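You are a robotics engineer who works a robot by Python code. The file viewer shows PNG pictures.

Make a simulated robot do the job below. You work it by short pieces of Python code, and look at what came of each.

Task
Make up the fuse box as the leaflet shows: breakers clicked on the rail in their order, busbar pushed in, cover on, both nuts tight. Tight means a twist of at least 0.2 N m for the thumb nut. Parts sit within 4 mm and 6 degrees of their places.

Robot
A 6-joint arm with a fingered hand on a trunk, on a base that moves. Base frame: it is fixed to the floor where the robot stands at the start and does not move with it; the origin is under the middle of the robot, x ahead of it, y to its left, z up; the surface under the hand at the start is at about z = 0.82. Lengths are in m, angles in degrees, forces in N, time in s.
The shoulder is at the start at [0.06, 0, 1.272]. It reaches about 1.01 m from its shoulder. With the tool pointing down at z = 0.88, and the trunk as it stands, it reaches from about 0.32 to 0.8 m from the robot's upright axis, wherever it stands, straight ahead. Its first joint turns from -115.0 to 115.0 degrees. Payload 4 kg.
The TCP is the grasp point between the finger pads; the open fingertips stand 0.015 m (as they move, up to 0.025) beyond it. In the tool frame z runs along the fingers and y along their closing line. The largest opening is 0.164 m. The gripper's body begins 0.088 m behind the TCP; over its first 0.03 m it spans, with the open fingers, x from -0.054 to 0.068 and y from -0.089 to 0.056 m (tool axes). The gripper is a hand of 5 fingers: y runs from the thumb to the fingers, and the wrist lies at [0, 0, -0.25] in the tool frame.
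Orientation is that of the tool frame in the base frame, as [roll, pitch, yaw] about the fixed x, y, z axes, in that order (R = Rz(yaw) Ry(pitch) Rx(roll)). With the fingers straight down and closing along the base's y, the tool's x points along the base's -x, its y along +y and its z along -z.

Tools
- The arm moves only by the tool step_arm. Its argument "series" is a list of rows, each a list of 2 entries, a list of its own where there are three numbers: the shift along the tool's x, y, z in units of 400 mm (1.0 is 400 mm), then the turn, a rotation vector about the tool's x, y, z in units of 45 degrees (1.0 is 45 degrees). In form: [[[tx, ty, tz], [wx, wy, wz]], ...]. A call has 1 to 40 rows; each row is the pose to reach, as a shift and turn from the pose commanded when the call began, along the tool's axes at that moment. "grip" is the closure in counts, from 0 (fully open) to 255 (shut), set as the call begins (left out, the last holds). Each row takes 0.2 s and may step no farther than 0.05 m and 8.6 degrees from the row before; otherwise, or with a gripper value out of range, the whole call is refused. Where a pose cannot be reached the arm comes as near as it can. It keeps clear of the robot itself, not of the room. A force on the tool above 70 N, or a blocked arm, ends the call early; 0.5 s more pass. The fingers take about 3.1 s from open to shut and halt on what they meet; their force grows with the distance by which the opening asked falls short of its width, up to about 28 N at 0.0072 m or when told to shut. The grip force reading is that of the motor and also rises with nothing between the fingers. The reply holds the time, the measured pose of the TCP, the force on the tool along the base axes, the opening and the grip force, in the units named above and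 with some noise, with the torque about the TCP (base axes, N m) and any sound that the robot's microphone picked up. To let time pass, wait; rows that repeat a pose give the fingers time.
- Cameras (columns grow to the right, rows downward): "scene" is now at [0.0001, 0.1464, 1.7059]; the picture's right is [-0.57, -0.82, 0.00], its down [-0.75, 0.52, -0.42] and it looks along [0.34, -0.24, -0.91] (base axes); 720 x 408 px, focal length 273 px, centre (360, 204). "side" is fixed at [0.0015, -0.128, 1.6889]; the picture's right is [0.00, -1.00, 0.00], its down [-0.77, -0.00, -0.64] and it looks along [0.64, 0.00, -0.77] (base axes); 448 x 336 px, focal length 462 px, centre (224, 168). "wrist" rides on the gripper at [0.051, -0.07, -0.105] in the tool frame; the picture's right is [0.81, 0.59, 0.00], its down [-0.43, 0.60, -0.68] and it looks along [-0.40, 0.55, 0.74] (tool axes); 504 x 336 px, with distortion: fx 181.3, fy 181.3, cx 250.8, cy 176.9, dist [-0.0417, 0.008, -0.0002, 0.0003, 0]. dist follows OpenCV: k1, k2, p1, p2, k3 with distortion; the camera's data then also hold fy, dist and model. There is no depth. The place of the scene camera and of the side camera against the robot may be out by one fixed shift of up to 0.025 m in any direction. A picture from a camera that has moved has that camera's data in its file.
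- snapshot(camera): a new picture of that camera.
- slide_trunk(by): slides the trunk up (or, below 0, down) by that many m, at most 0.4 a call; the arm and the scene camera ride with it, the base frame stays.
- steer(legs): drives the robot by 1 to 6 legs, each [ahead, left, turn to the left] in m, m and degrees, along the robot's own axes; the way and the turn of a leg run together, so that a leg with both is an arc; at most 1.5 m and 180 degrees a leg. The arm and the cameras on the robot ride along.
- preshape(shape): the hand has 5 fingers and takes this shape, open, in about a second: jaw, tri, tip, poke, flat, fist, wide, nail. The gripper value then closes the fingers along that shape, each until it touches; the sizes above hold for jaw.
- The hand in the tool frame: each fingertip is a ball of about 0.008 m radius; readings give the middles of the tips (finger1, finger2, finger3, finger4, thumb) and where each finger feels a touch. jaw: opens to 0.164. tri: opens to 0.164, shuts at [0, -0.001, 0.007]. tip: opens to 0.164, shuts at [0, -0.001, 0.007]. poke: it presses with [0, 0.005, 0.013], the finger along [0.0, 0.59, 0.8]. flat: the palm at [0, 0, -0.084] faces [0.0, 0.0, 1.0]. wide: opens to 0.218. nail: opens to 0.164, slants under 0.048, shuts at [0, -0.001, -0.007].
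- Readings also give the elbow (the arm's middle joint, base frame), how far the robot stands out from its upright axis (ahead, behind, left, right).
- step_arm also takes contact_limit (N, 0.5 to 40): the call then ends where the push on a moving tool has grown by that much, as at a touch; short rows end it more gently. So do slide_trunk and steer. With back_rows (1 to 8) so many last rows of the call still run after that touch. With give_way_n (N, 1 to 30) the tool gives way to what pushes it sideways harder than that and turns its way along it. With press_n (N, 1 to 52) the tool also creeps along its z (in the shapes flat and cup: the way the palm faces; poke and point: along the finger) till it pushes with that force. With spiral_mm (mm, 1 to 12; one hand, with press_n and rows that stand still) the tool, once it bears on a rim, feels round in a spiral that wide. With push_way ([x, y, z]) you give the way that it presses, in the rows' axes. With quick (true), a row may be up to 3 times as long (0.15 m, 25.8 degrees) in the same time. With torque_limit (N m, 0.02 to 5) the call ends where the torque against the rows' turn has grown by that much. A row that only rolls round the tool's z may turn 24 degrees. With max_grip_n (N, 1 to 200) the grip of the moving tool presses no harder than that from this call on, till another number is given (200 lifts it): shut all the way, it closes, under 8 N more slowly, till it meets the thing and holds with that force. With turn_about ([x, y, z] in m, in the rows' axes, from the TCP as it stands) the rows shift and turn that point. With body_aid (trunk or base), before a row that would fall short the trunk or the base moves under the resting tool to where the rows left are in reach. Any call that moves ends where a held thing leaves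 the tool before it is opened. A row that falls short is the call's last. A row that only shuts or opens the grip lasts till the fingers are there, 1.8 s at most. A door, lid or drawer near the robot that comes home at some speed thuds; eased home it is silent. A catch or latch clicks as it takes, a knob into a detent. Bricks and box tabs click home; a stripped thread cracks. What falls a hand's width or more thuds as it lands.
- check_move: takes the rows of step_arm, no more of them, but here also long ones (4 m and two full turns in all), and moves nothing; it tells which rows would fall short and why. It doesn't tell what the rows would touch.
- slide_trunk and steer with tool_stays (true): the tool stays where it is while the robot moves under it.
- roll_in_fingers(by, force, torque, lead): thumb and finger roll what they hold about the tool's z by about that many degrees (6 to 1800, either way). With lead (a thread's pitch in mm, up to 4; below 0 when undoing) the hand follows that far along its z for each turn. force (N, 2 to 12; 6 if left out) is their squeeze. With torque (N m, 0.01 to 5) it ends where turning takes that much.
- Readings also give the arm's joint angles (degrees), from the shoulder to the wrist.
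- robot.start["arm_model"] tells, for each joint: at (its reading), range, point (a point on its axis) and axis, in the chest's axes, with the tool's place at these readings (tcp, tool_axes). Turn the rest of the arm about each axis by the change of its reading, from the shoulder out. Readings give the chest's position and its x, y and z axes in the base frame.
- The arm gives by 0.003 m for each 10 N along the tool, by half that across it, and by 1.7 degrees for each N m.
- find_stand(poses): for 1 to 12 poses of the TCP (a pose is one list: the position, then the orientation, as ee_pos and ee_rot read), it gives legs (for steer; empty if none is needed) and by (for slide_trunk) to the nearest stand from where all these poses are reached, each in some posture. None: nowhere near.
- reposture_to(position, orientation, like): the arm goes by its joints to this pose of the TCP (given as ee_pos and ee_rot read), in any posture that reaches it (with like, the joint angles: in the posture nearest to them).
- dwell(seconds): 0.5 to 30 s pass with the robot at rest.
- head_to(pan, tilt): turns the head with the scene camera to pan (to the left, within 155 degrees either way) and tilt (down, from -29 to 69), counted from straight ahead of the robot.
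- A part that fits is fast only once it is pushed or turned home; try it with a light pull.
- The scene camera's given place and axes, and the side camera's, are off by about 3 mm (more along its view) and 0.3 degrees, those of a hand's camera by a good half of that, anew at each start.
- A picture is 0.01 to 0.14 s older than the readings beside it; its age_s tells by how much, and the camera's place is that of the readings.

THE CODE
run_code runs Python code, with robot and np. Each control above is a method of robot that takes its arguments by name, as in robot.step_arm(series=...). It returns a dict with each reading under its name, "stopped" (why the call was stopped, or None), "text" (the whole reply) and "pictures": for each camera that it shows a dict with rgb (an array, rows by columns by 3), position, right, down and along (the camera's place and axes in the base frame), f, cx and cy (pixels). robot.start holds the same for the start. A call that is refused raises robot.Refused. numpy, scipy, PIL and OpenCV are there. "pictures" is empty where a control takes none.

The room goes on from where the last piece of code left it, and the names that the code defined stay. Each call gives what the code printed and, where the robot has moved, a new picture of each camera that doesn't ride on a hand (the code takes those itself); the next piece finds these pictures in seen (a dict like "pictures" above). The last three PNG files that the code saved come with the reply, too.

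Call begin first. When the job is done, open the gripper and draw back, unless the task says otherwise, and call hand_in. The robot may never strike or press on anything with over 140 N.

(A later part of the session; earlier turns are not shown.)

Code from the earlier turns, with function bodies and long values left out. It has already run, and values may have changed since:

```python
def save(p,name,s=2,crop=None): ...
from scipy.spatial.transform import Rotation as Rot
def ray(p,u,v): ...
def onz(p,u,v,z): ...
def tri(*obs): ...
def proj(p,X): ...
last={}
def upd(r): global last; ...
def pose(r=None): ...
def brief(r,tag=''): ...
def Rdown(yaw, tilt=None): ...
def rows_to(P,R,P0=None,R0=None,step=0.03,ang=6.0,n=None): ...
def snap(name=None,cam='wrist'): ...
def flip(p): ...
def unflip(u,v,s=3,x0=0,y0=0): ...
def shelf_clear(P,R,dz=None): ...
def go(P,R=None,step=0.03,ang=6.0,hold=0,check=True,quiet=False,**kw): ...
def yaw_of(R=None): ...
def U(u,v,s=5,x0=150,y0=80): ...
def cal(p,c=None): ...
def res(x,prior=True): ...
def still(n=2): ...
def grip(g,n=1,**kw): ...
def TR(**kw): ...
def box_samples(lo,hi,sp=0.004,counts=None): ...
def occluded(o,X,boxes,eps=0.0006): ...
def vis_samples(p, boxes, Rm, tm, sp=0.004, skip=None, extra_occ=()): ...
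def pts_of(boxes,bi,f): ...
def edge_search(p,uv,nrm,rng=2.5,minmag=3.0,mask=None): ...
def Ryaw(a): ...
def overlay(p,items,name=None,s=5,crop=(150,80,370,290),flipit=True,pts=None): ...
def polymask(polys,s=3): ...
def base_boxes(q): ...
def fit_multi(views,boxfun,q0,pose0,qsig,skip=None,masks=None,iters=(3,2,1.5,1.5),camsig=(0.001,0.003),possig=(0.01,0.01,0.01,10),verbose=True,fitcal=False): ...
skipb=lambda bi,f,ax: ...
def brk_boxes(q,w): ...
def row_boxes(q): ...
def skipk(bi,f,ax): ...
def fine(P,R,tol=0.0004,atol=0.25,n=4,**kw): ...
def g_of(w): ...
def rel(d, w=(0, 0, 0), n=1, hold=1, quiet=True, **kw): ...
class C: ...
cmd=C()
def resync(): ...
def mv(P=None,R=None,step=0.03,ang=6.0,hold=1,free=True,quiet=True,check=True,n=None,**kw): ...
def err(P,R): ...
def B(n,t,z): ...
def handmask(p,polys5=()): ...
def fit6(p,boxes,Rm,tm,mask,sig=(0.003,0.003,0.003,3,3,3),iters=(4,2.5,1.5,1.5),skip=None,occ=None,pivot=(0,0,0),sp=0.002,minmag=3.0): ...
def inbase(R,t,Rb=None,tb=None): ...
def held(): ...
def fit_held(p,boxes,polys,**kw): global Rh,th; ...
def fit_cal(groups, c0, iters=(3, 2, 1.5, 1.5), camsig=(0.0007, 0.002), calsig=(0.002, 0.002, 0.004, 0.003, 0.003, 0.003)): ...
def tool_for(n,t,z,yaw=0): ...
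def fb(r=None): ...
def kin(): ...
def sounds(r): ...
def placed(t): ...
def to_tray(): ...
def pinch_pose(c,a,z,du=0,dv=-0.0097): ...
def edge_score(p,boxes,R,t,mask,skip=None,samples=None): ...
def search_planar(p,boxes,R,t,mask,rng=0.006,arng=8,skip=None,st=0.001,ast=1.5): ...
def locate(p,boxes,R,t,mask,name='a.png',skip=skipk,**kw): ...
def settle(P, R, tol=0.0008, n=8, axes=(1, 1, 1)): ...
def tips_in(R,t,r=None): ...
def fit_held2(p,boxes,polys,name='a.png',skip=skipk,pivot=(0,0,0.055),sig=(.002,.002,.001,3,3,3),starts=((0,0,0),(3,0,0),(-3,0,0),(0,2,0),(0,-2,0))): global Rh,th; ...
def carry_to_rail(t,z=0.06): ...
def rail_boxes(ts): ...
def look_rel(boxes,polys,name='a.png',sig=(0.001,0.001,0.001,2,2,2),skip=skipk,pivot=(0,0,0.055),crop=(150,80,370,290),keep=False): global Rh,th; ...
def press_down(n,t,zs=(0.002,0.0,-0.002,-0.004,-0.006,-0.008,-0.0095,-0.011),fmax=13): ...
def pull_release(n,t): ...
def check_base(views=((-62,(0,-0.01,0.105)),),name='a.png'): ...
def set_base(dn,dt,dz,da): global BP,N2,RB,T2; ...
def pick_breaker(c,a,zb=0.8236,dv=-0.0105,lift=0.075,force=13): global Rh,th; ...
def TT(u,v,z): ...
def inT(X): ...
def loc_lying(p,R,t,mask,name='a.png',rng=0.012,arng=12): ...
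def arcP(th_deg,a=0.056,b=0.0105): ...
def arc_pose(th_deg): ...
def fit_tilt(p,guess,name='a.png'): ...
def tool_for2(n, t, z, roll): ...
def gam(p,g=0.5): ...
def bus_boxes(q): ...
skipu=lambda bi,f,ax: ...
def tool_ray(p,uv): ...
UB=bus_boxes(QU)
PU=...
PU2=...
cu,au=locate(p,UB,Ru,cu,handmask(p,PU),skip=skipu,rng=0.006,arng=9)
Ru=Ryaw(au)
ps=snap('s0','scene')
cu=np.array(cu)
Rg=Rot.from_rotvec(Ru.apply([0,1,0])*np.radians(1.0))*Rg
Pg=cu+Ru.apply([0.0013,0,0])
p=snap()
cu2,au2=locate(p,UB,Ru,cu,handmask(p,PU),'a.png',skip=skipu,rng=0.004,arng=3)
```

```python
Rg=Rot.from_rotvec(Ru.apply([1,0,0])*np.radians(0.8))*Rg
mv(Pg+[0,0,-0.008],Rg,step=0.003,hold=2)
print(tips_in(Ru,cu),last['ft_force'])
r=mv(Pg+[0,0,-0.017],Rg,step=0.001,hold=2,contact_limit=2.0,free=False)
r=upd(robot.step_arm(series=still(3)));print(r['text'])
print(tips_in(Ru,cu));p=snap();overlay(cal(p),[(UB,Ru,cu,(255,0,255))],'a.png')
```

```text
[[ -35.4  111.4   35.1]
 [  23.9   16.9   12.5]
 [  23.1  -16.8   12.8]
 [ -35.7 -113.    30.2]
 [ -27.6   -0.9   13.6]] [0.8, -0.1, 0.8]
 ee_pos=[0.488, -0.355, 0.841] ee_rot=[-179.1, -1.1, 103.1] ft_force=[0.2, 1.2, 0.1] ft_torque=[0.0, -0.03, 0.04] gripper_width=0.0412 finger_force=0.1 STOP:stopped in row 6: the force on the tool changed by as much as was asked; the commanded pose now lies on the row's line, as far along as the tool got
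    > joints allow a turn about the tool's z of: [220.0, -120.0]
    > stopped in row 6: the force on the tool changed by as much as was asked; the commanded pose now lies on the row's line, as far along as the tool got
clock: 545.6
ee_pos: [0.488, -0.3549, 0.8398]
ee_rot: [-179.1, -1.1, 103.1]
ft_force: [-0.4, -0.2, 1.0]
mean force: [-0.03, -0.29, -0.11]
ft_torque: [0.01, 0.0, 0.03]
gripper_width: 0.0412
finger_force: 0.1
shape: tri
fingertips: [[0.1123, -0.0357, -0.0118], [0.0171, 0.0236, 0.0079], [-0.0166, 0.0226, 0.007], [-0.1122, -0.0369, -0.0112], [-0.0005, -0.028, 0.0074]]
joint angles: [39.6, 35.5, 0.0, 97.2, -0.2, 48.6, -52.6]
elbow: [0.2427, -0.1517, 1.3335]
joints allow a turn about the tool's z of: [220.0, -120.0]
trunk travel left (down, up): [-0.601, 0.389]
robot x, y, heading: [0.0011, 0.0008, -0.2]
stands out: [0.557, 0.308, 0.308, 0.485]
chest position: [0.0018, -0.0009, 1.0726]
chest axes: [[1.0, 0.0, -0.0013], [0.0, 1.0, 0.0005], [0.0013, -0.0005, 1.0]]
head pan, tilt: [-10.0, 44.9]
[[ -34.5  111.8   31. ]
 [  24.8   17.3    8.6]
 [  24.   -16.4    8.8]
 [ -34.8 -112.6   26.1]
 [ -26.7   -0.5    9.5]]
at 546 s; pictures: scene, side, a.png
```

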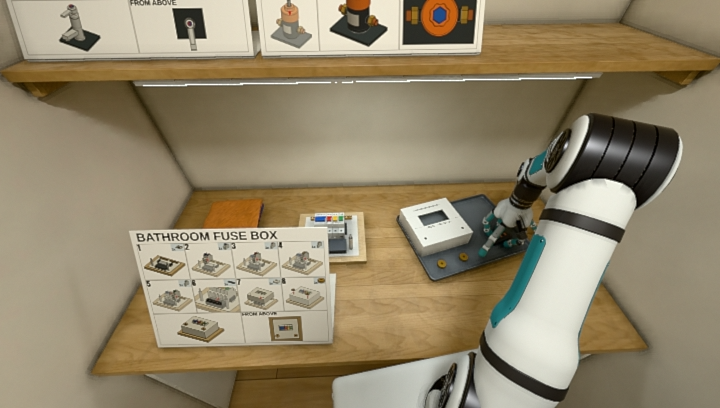

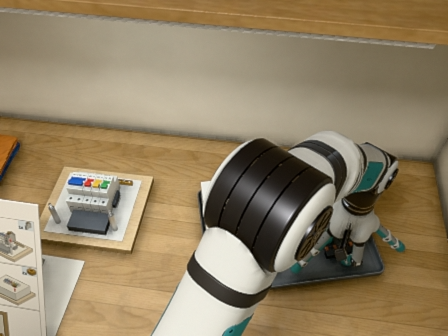

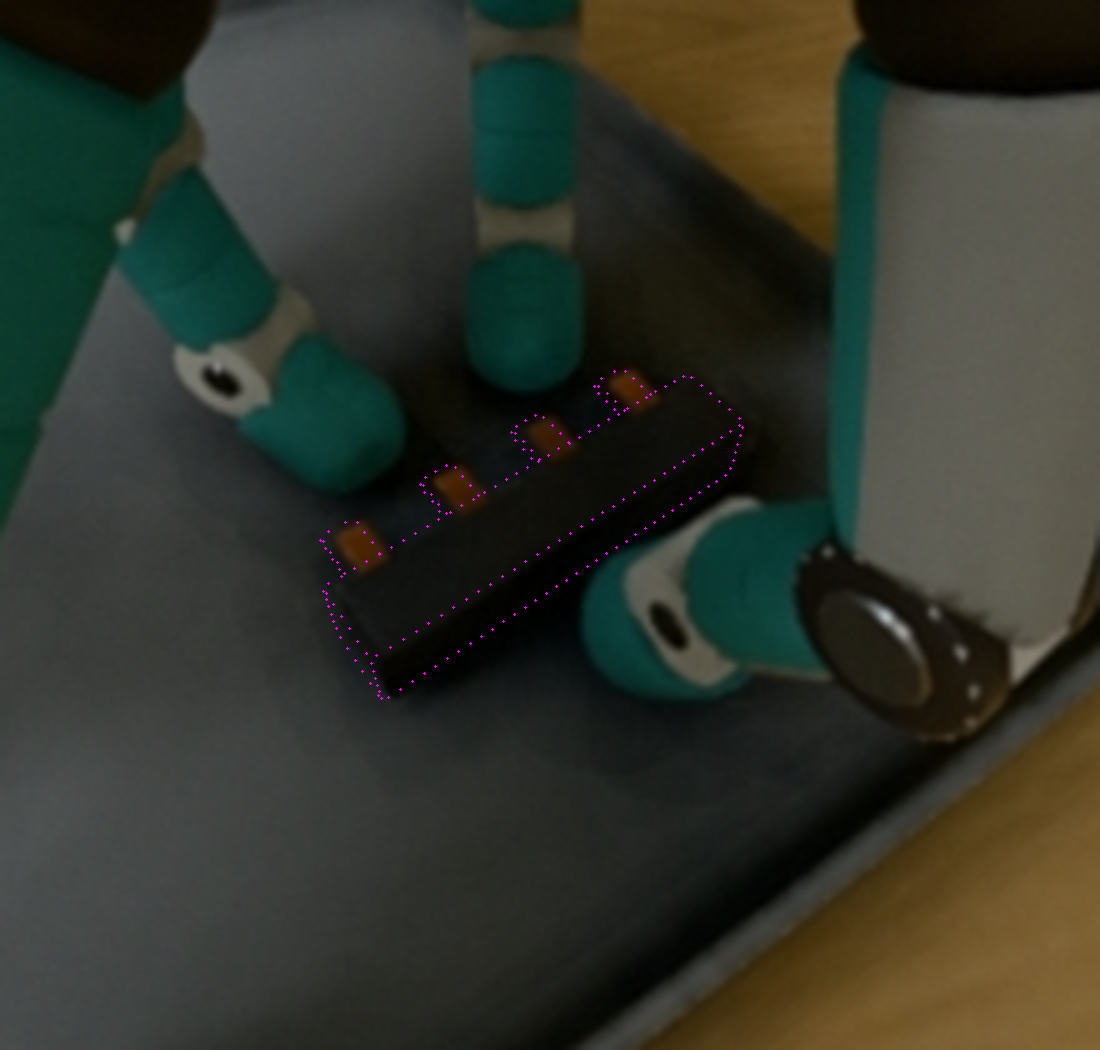

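```python
r=upd(robot.step_arm(series=still(6),press_n=2.5));resync();print(r['text'])
p=snap()
cu2,au2=locate(p,UB,Ru,cu,handmask(p,PU),'a.png',skip=skipu,rng=0.004,arng=3)
print(tips_in(Ryaw(au2),cu2));print(tips_in(Ru,cu))
```

```text
clock: 547.0
ee_pos: [0.4884, -0.3536, 0.841]
ee_rot: [-179.2, -0.9, 103.1]
ft_force: [-0.2, -0.5, 3.4]
mean force: [0.05, -0.4, 2.31]
ft_torque: [-0.09, -0.08, -0.06]
gripper_width: 0.0415
finger_force: 0.1
shape: tri
fingertips: [[0.1123, -0.0357, -0.0118], [0.0171, 0.0228, 0.0061], [-0.017, 0.0224, 0.0064], [-0.1122, -0.0369, -0.0112], [-0.0005, -0.028, 0.0074]]
touch: [-, -, [-0.0151, 0.021, 0.0148], -, -]
joint angles: [39.6, 35.6, 0.0, 97.2, -0.2, 48.3, -52.5]
elbow: [0.2423, -0.152, 1.3403]
joints allow a turn about the tool's z of: [220.0, -120.0]
trunk travel left (down, up): [-0.601, 0.389]
robot x, y, heading: [0.0011, 0.0008, -0.2]
stands out: [0.557, 0.308, 0.308, 0.485]
chest position: [0.0016, -0.0008, 1.0726]
chest axes: [[1.0, -0.0001, -0.0011], [0.0001, 1.0, 0.0005], [0.0011, -0.0005, 1.0]]
head pan, tilt: [-10.0, 44.9]
located [ 0.4864 -0.3565  0.8232] 12.58 99
[[ -33.9  114.2   31.9]
 [  25.2   19.8   11.7]
 [  25.1  -14.3   10.9]
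 [ -33.1 -110.3   27.8]
 [ -25.5    1.8   10.8]]
[[ -33.9  113.1   31.8]
 [  24.8   18.4   11.6]
 [  24.5  -15.7   10.7]
 [ -34.2 -111.4   27.7]
 [ -26.     0.6   10.7]]
at 547 s; pictures: scene, side, a.png
```

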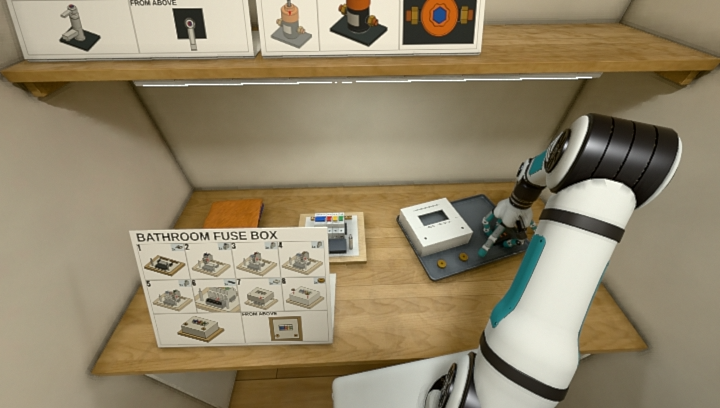

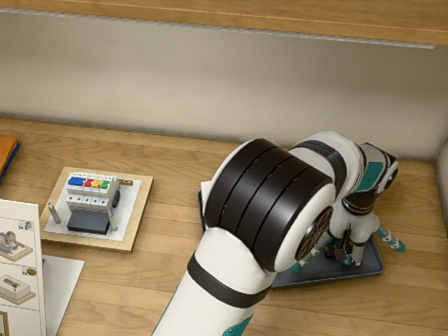

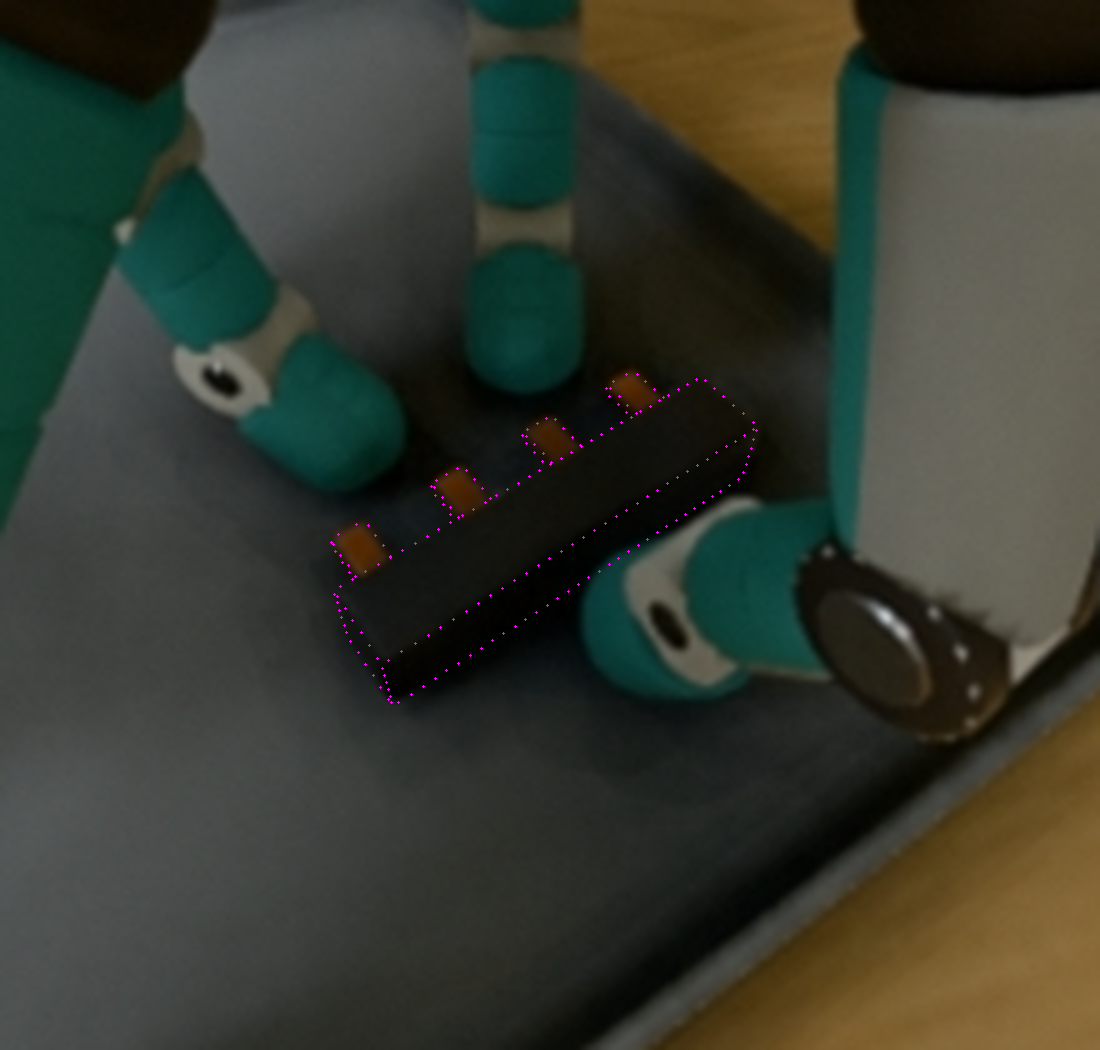

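```python
d=cmd.R.inv().apply(Ru.apply([0,-0.002,0]))
up=cmd.R.inv().apply([0,0,0.003])
rows=[[list(up/0.4),[0,0,0]],[list((up+d)/0.4),[0,0,0]],[list((up+d)/0.4),[0,0,0]],[list((up*0.3+d)/0.4),[0,0,0]],[list((d)/0.4),[0,0,0]]]
upd(robot.step_arm(series=rows))
r=upd(robot.step_arm(series=still(6),press_n=3));resync();print(r['mean_force'] if 'mean_force' in r else r['ft_force'],r.get('touch'))
r=upd(robot.step_arm(series=still(4),press_n=3,grip=g_of(0.035),max_grip_n=3.5));resync();print(r['gripper_width'],r.get('touch'),r['ft_force'])
p=snap()
cu2,au2=locate(p,UB,Ru,cu,handmask(p,PU),'a.png',skip=skipu,rng=0.004,arng=3)
print(tips_in(Ryaw(au2),cu2));print(tips_in(Ru,cu))
```

```text
[0.2, 0.2, 5.1] [None, [0.0115, 0.0251, 0.0143], [-0.0171, 0.0198, 0.0155], None, None]
0.0347 [None, [0.0096, 0.0218, 0.0157], [-0.0142, 0.0164, 0.0152], None, None] [-1.5, -0.7, 6.5]
located [ 0.4876 -0.3542  0.8233] 12.74 95
[[ -36.5  108.9   30.4]
 [  20.4   11.6    9.9]
 [  19.2  -15.9   10.4]
 [ -35.2 -113.1   23.8]
 [ -24.8   -3.2   11.3]]
[[ -35.1  109.7   30.4]
 [  21.5   12.2    9.8]
 [  20.3  -15.2   10.3]
 [ -34.3 -112.4   23.8]
 [ -23.7   -2.5   11.2]]
at 552 s; pictures: scene, side, a.png
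```

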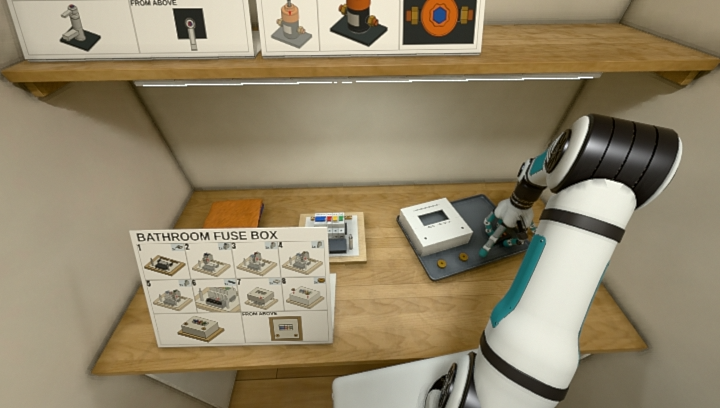

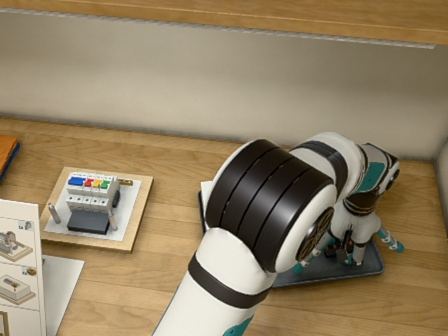

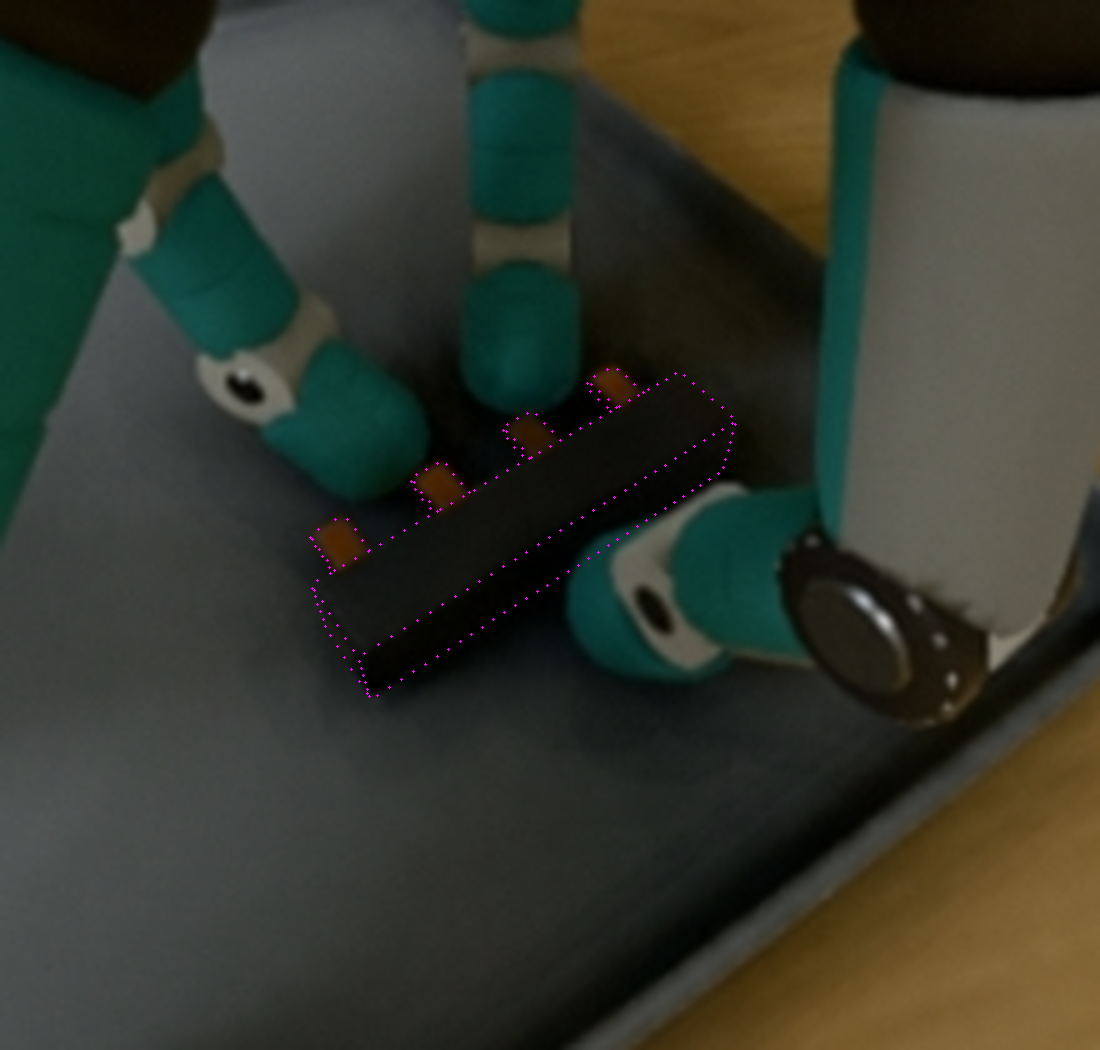

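```python
def reseat(dv,n=2.0):
    d=cmd.R.inv().apply(dv);up=cmd.R.inv().apply([0,0,0.004])
    rows=[[list(up/0.4),[0,0,0]],[list((up+d)/0.4),[0,0,0]],[list((up+d)/0.4),[0,0,0]],[list((up*0.6+d)/0.4),[0,0,0]],[list((up*0.3+d)/0.4),[0,0,0]]]
    upd(robot.step_arm(series=rows))
    r=upd(robot.step_arm(series=still(6),press_n=n));resync();print(r['ft_force'],r.get('touch'))
reseat(Ru.apply([0.0,0.0015,0]))
p=snap()
cu2,au2=locate(p,UB,Ru,cu,handmask(p,PU),'a.png',skip=skipu,rng=0.004,arng=3)
print(tips_in(Ryaw(au2),cu2));print(tips_in(Ru,cu))
```

```text
[0.4, 0.7, 2.3] [None, [0.0098, 0.0223, 0.0154], [-0.0163, 0.0169, 0.0163], None, None]
located [ 0.4863 -0.355   0.8229] 12.77 96
[[ -35.   111.6   30.6]
 [  23.    16.2   10.4]
 [  21.4  -13.8   10.1]
 [ -32.8 -110.3   23.8]
 [ -24.9    0.4   11.1]]
[[ -35.1  111.8   30.2]
 [  22.8   16.4   10. ]
 [  21.2  -13.6    9.7]
 [ -33.2 -110.    23.4]
 [ -25.1    0.7   10.7]]
at 555 s; pictures: scene, side, a.png
```

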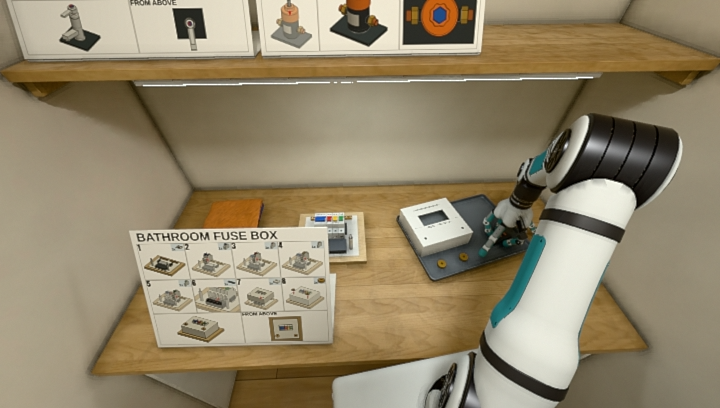

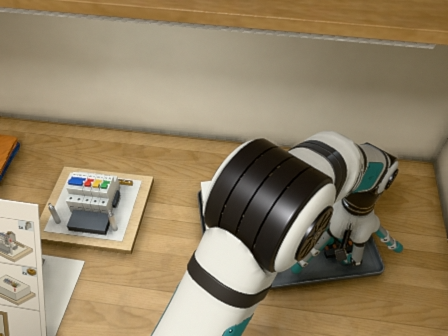

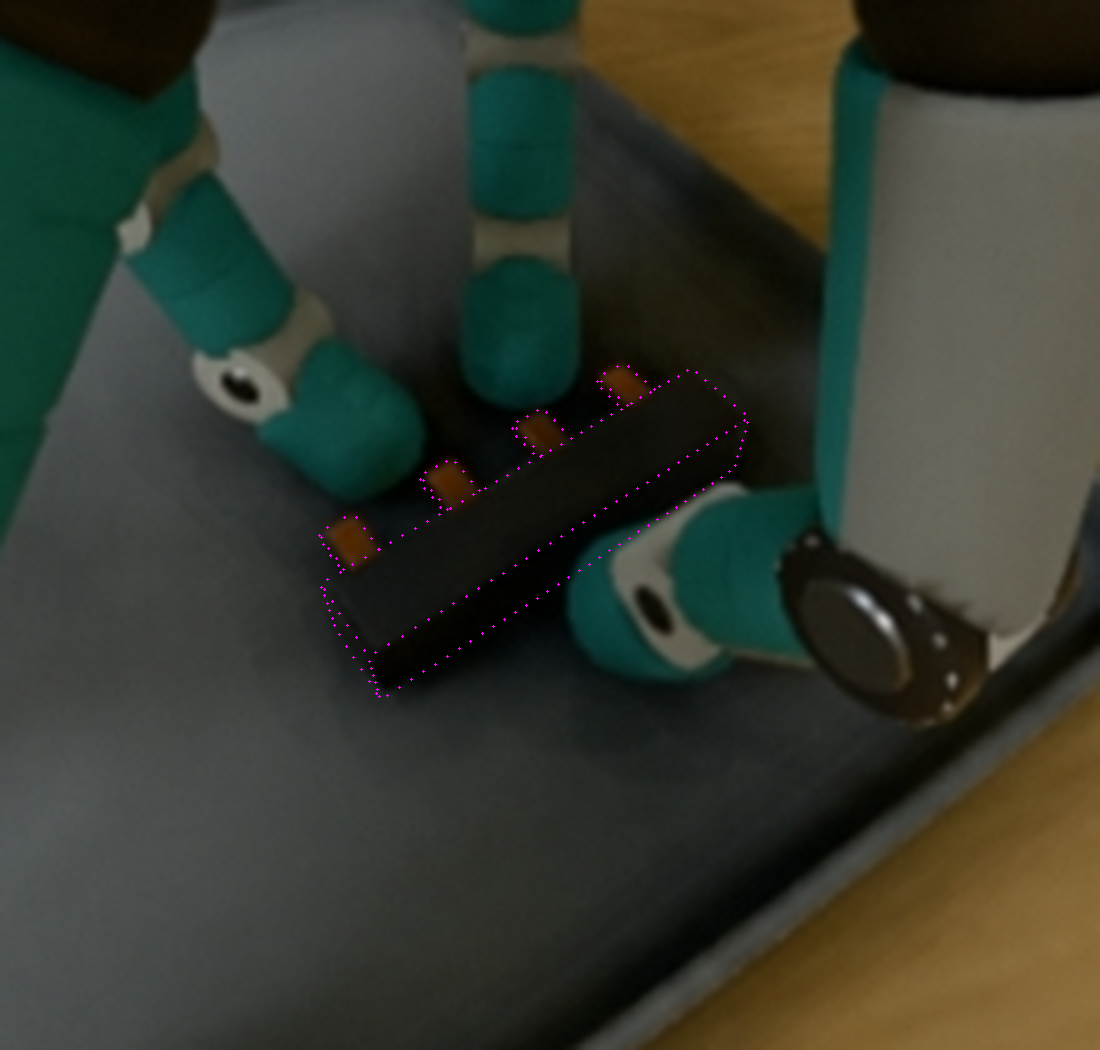

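```python
r=upd(robot.step_arm(series=still(5),press_n=2,grip=g_of(0.019),max_grip_n=3.5));resync();print(r['text'])
p=snap()
P,R=p['ee'];Rh=R.inv()*Ru;th=R.inv().apply(cu-P)
R2,t2=fit_held2(p,UB,PU2,'a.png',skip=skipu,pivot=(-0.003,0,0.007),sig=(.002,.002,.001,2,5,3),starts=((0,0,0),(0,8,0),(0,-8,0)))
print(tips_in(R2,t2))
```

```text
clock: 556.7
ee_pos: [0.4881, -0.3541, 0.8411]
ee_rot: [-179.0, -1.0, 103.2]
ft_force: [0.3, -0.1, 2.4]
mean force: [0.36, 0.31, 2.43]
ft_torque: [-0.01, 0.02, 0.02]
gripper_width: 0.0239
finger_force: 3.8
shape: tri
fingertips: [[0.0998, -0.0329, -0.0014], [0.011, 0.0162, 0.0062], [-0.0104, 0.016, 0.0046], [-0.1008, -0.0334, -0.0014], [0.0002, -0.0202, 0.0064]]
touch: [-, [0.0098, 0.0109, 0.0113], [-0.0111, 0.0102, 0.0112], -, [-0.0004, -0.0141, 0.0073]]
joint angles: [39.7, 35.6, 0.0, 97.1, -0.2, 48.7, -52.6]
elbow: [0.2391, -0.1539, 1.339]
joints allow a turn about the tool's z of: [220.0, -120.0]
trunk travel left (down, up): [-0.601, 0.389]
robot x, y, heading: [0.0011, 0.0008, -0.2]
stands out: [0.554, 0.308, 0.308, 0.472]
chest position: [0.0016, -0.0006, 1.0726]
chest axes: [[1.0, 0.0, -0.0011], [0.0, 1.0, 0.0003], [0.0011, -0.0003, 1.0]]
head pan, tilt: [-10.0, 44.9]
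score 3.12 th [-1.9 -0.5 18.2] world euler [-0.88  7.77 12.65]
[[-35.7 100.7  18.8]
 [ 15.   12.6  14.2]
 [ 14.9  -8.8  15.1]
 [-33.8 -99.8  12.4]
 [-21.    1.5   9.4]]
at 557 s; pictures: scene, side, a.png
```

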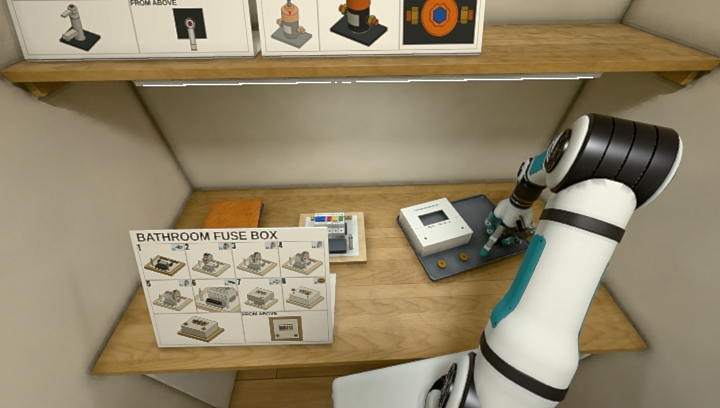

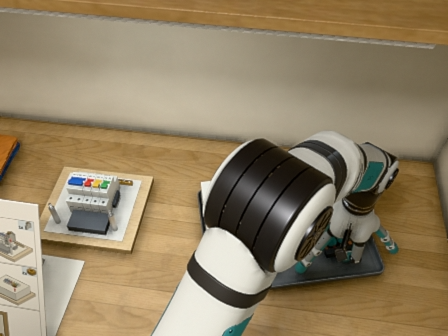

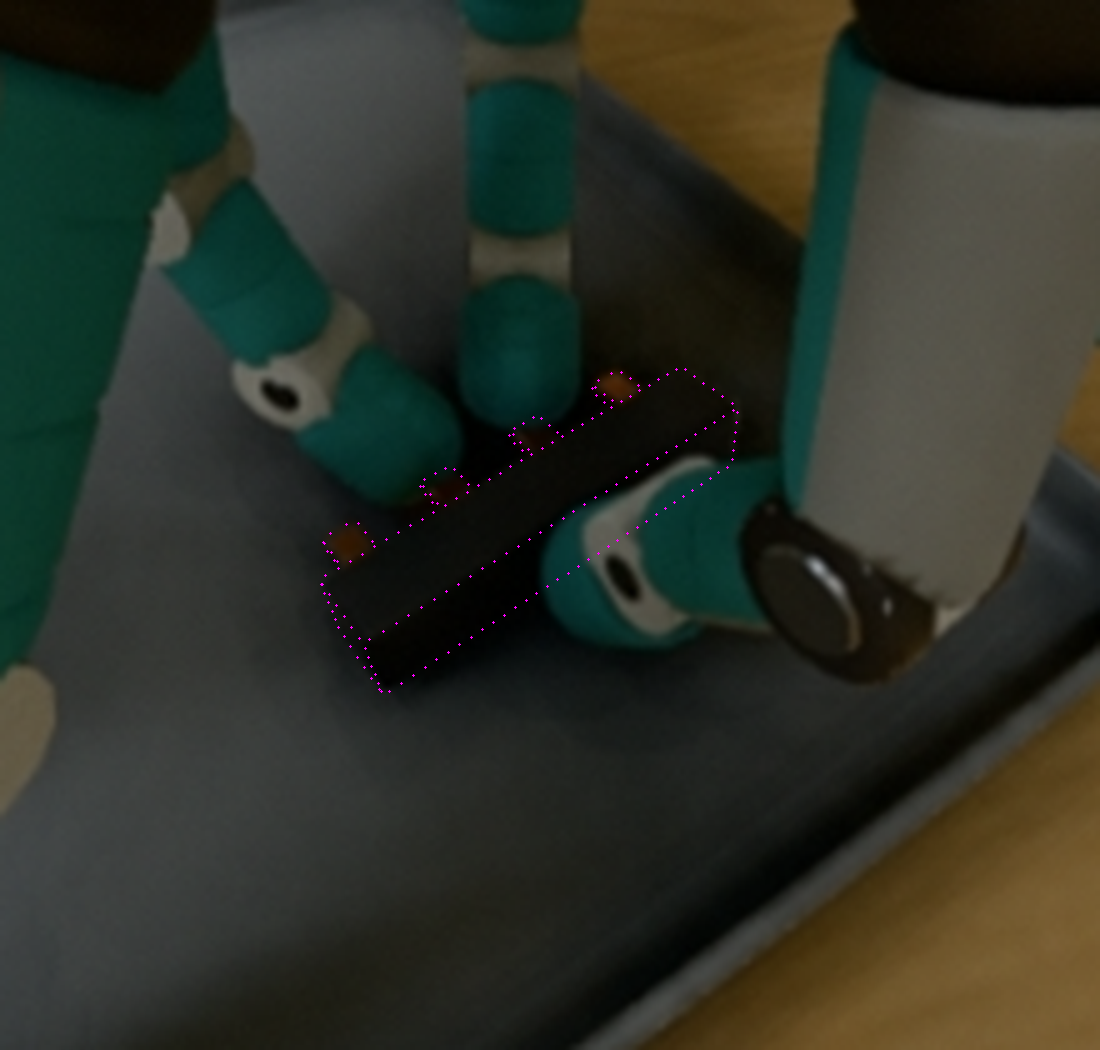

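```python
r=grip(g_of(0.038),3)
mv(cmd.P+[0,0,0.02],step=0.005,hold=2)
p=snap()
cu2,au2=locate(p,UB,Ru,cu,handmask(p,PU),'a.png',skip=skipu,rng=0.006,arng=6)
print(tips_in(Ryaw(au2),cu2))
save(gam(p,0.5)['rgb'][::-1,::-1] if isinstance(gam(p,0.5),dict) else gam(p,0.5),'b.png',8,(200,160,320,250))
```

```text
located [ 0.4868 -0.3559  0.8231] 13.24 97
[[ -33.3  112.7   51.8]
 [  24.3   16.4   30. ]
 [  23.   -14.6   29.8]
 [ -34.  -111.    45.5]
 [ -25.5    1.4   30.7]]
at 560 s; pictures: scene, side, a.png, b.png
```

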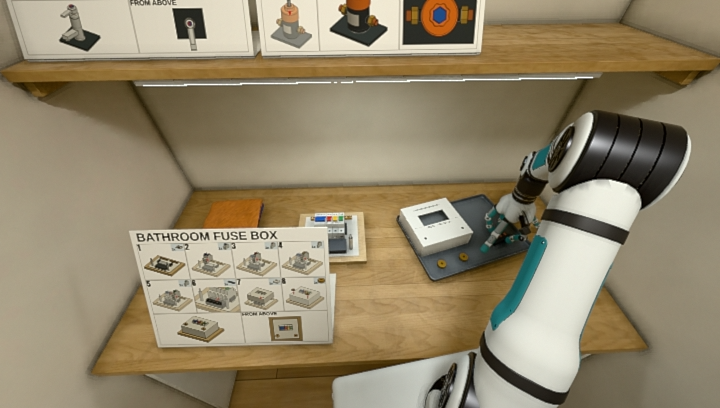

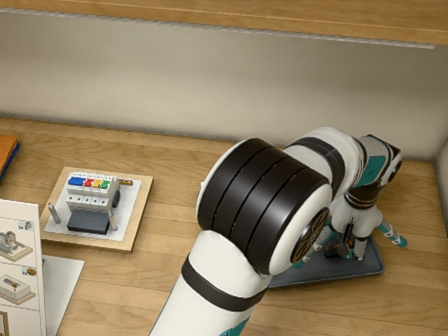

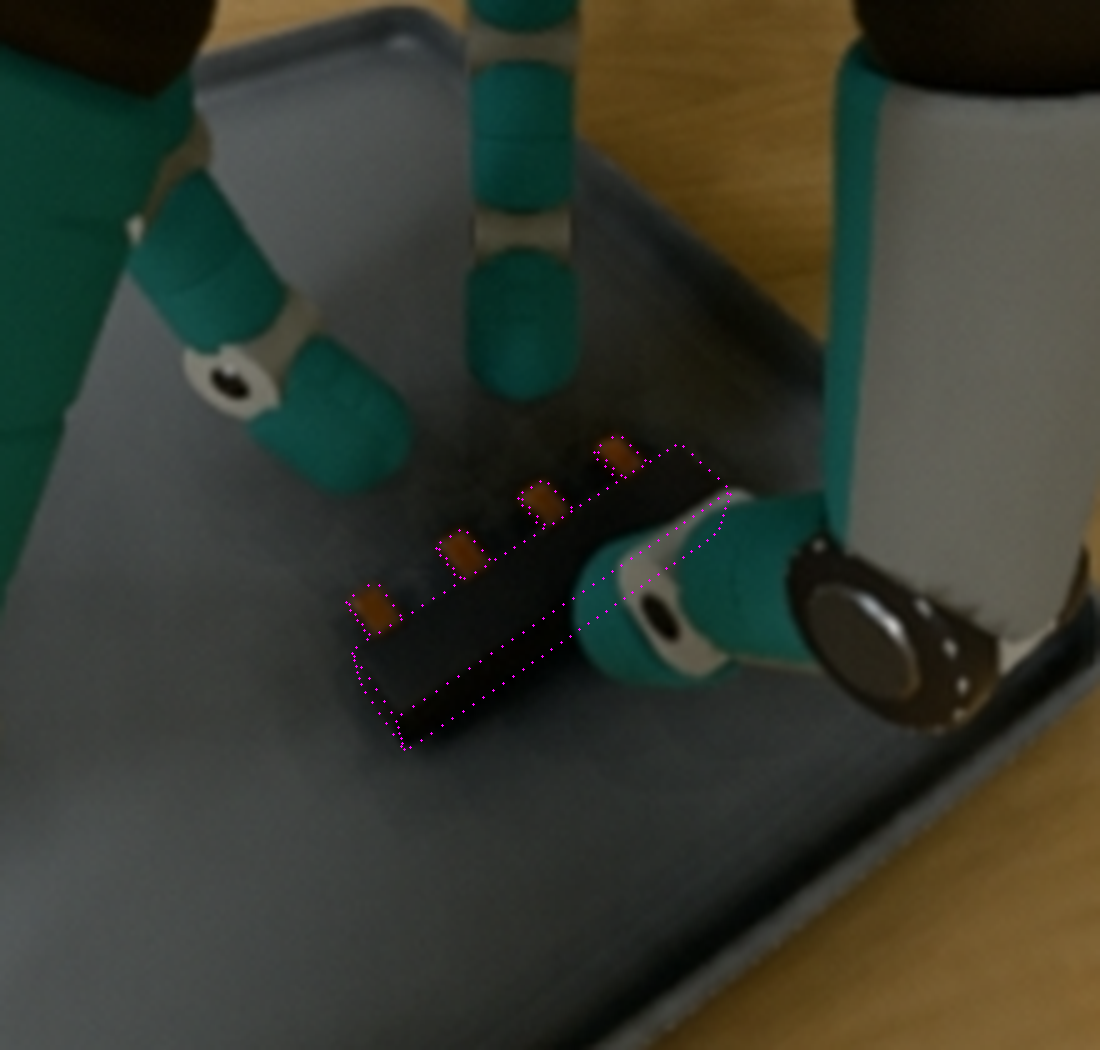

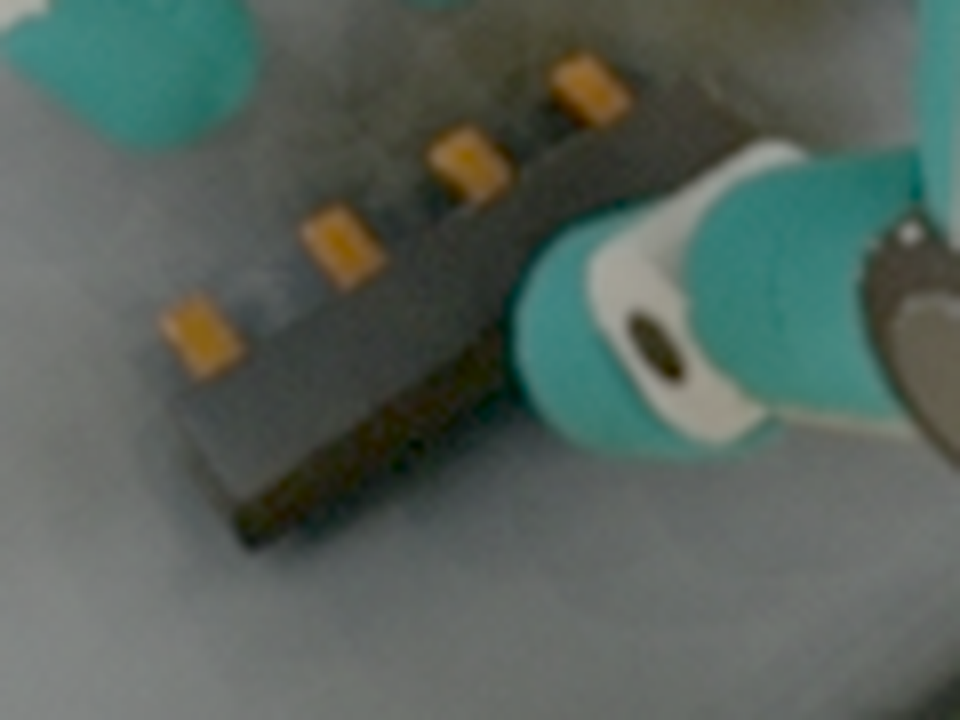

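```python
cu=np.array([0.4867,-0.3555,0.8233]);au=12.9;Ru=Ryaw(au)
grip(g_of(0.025),2)
Rg=Rot.from_rotvec(Ru.apply([0,1,0])*np.radians(-8.0))*Rdown(au-90)
Cg=cu+Ru.apply([-0.005,-0.009,0.0152])   # centre of the tip plane
Pg=Cg-Rg.apply([0,0,0.007])
mv(Pg+[0,0,0.018],Rg,step=0.005,ang=3,hold=2)
mv(Pg+[0,0,0.009],Rg,step=0.003,hold=3)
p=snap()
cu2,au2=locate(p,UB,Ru,cu,handmask(p,PU2),'a.png',skip=skipu,rng=0.004,arng=3)
print(tips_in(Ryaw(au2),cu2));print(tips_in(Ru,cu));print(last['gripper_width'])
```

```text
located [ 0.4859 -0.3564  0.8229] 13.1 117
[[ -41.7  103.1   35.5]
 [  12.4    3.5   26.8]
 [  11.4  -20.7   28.3]
 [ -43.1 -119.8   36.8]
 [ -25.4   -7.4   22.9]]
[[ -43.   102.3   35.1]
 [  11.5    2.9   26.4]
 [  10.6  -21.3   27.9]
 [ -43.6 -120.6   36.4]
 [ -26.3   -8.1   22.5]]
0.0265
at 564 s; pictures: scene, side, a.png
```

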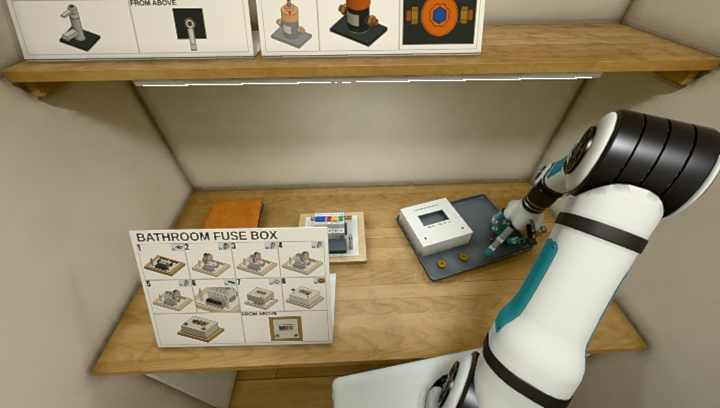

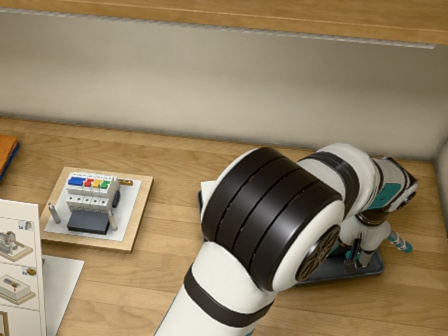

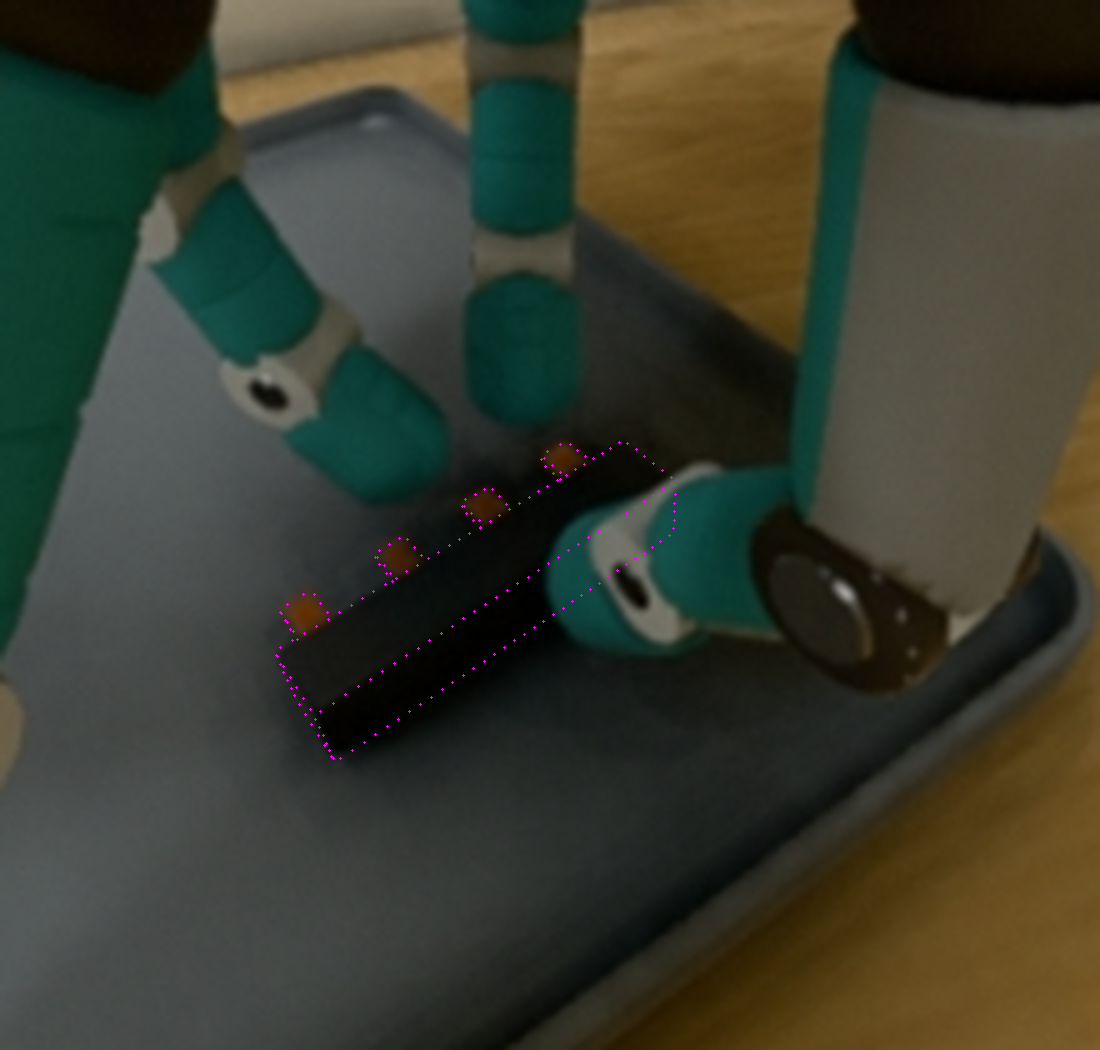

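```python
Rg2=Rot.from_rotvec(Ru.apply([1,0,0])*np.radians(1.0))*Rg
mv(Pg+[0,0,-0.0005],Rg2,step=0.002,hold=3)
print(tips_in(Ru,cu),last['ft_force'],last.get('touch'))
p=snap();overlay(cal(p),[(UB,Ru,cu,(255,0,255))],'b.png')
r=grip(g_of(0.010),5,max_grip_n=3.5);print(r['text'])
p=snap()
P,R=p['ee'];Rh=R.inv()*Ru;th=R.inv().apply(cu-P)
R2,t2=fit_held2(p,UB,PU2,'a.png',skip=skipu,pivot=(-0.003,0,0.007),sig=(.002,.002,.001,2,5,3),starts=((0,0,0),(0,8,0),(0,-8,0)))
print(tips_in(R2,t2))
```

```text
[[ -42.6  101.3   27.4]
 [  12.     2.1   16.7]
 [  11.2  -22.1   17.9]
 [ -42.7 -121.6   25.3]
 [ -25.7   -8.9   12.9]] [0.2, 0.2, -0.1] None
clock: 567.4
ee_pos: [0.4835, -0.3661, 0.8447]
ee_rot: [172.4, -0.9, 102.8]
ft_force: [0.2, -0.7, 1.0]
mean force: [0.07, 0.12, -0.01]
ft_torque: [0.02, 0.0, -0.03]
gripper_width: 0.016
finger_force: 3.4
shape: tri
fingertips: [[0.1007, -0.033, -0.0025], [0.0095, 0.0121, 0.0057], [-0.0083, 0.0126, 0.0061], [-0.1003, -0.0329, -0.0021], [0.0004, -0.0145, 0.0061]]
touch: [-, [0.0074, 0.0057, 0.0067], [-0.0091, 0.0054, 0.0066], -, [-0.0002, -0.009, 0.0066]]
joint angles: [44.0, 33.0, 0.0, 101.2, 10.2, 42.6, -63.9]
elbow: [0.2226, -0.1541, 1.3493]
joints allow a turn about the tool's z of: [230.0, -100.0]
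trunk travel left (down, up): [-0.601, 0.389]
robot x, y, heading: [0.0011, 0.0008, -0.2]
stands out: [0.536, 0.308, 0.308, 0.483]
chest position: [0.0017, -0.0009, 1.0726]
chest axes: [[1.0, 0.0, -0.0012], [0.0, 1.0, 0.0006], [0.0012, -0.0006, 1.0]]
head pan, tilt: [-10.0, 44.9]
score 4.83 th [ 7.5  3.4 22.9] world euler [-2.26  0.91 11.98]
[[ -41.1   91.4   24.8]
 [   6.     1.1   18.4]
 [   6.8  -16.7   17.1]
 [ -38.  -109.3   13.4]
 [ -20.1   -8.2   13.5]]
at 567 s; pictures: scene, side, b.png, a.png
```

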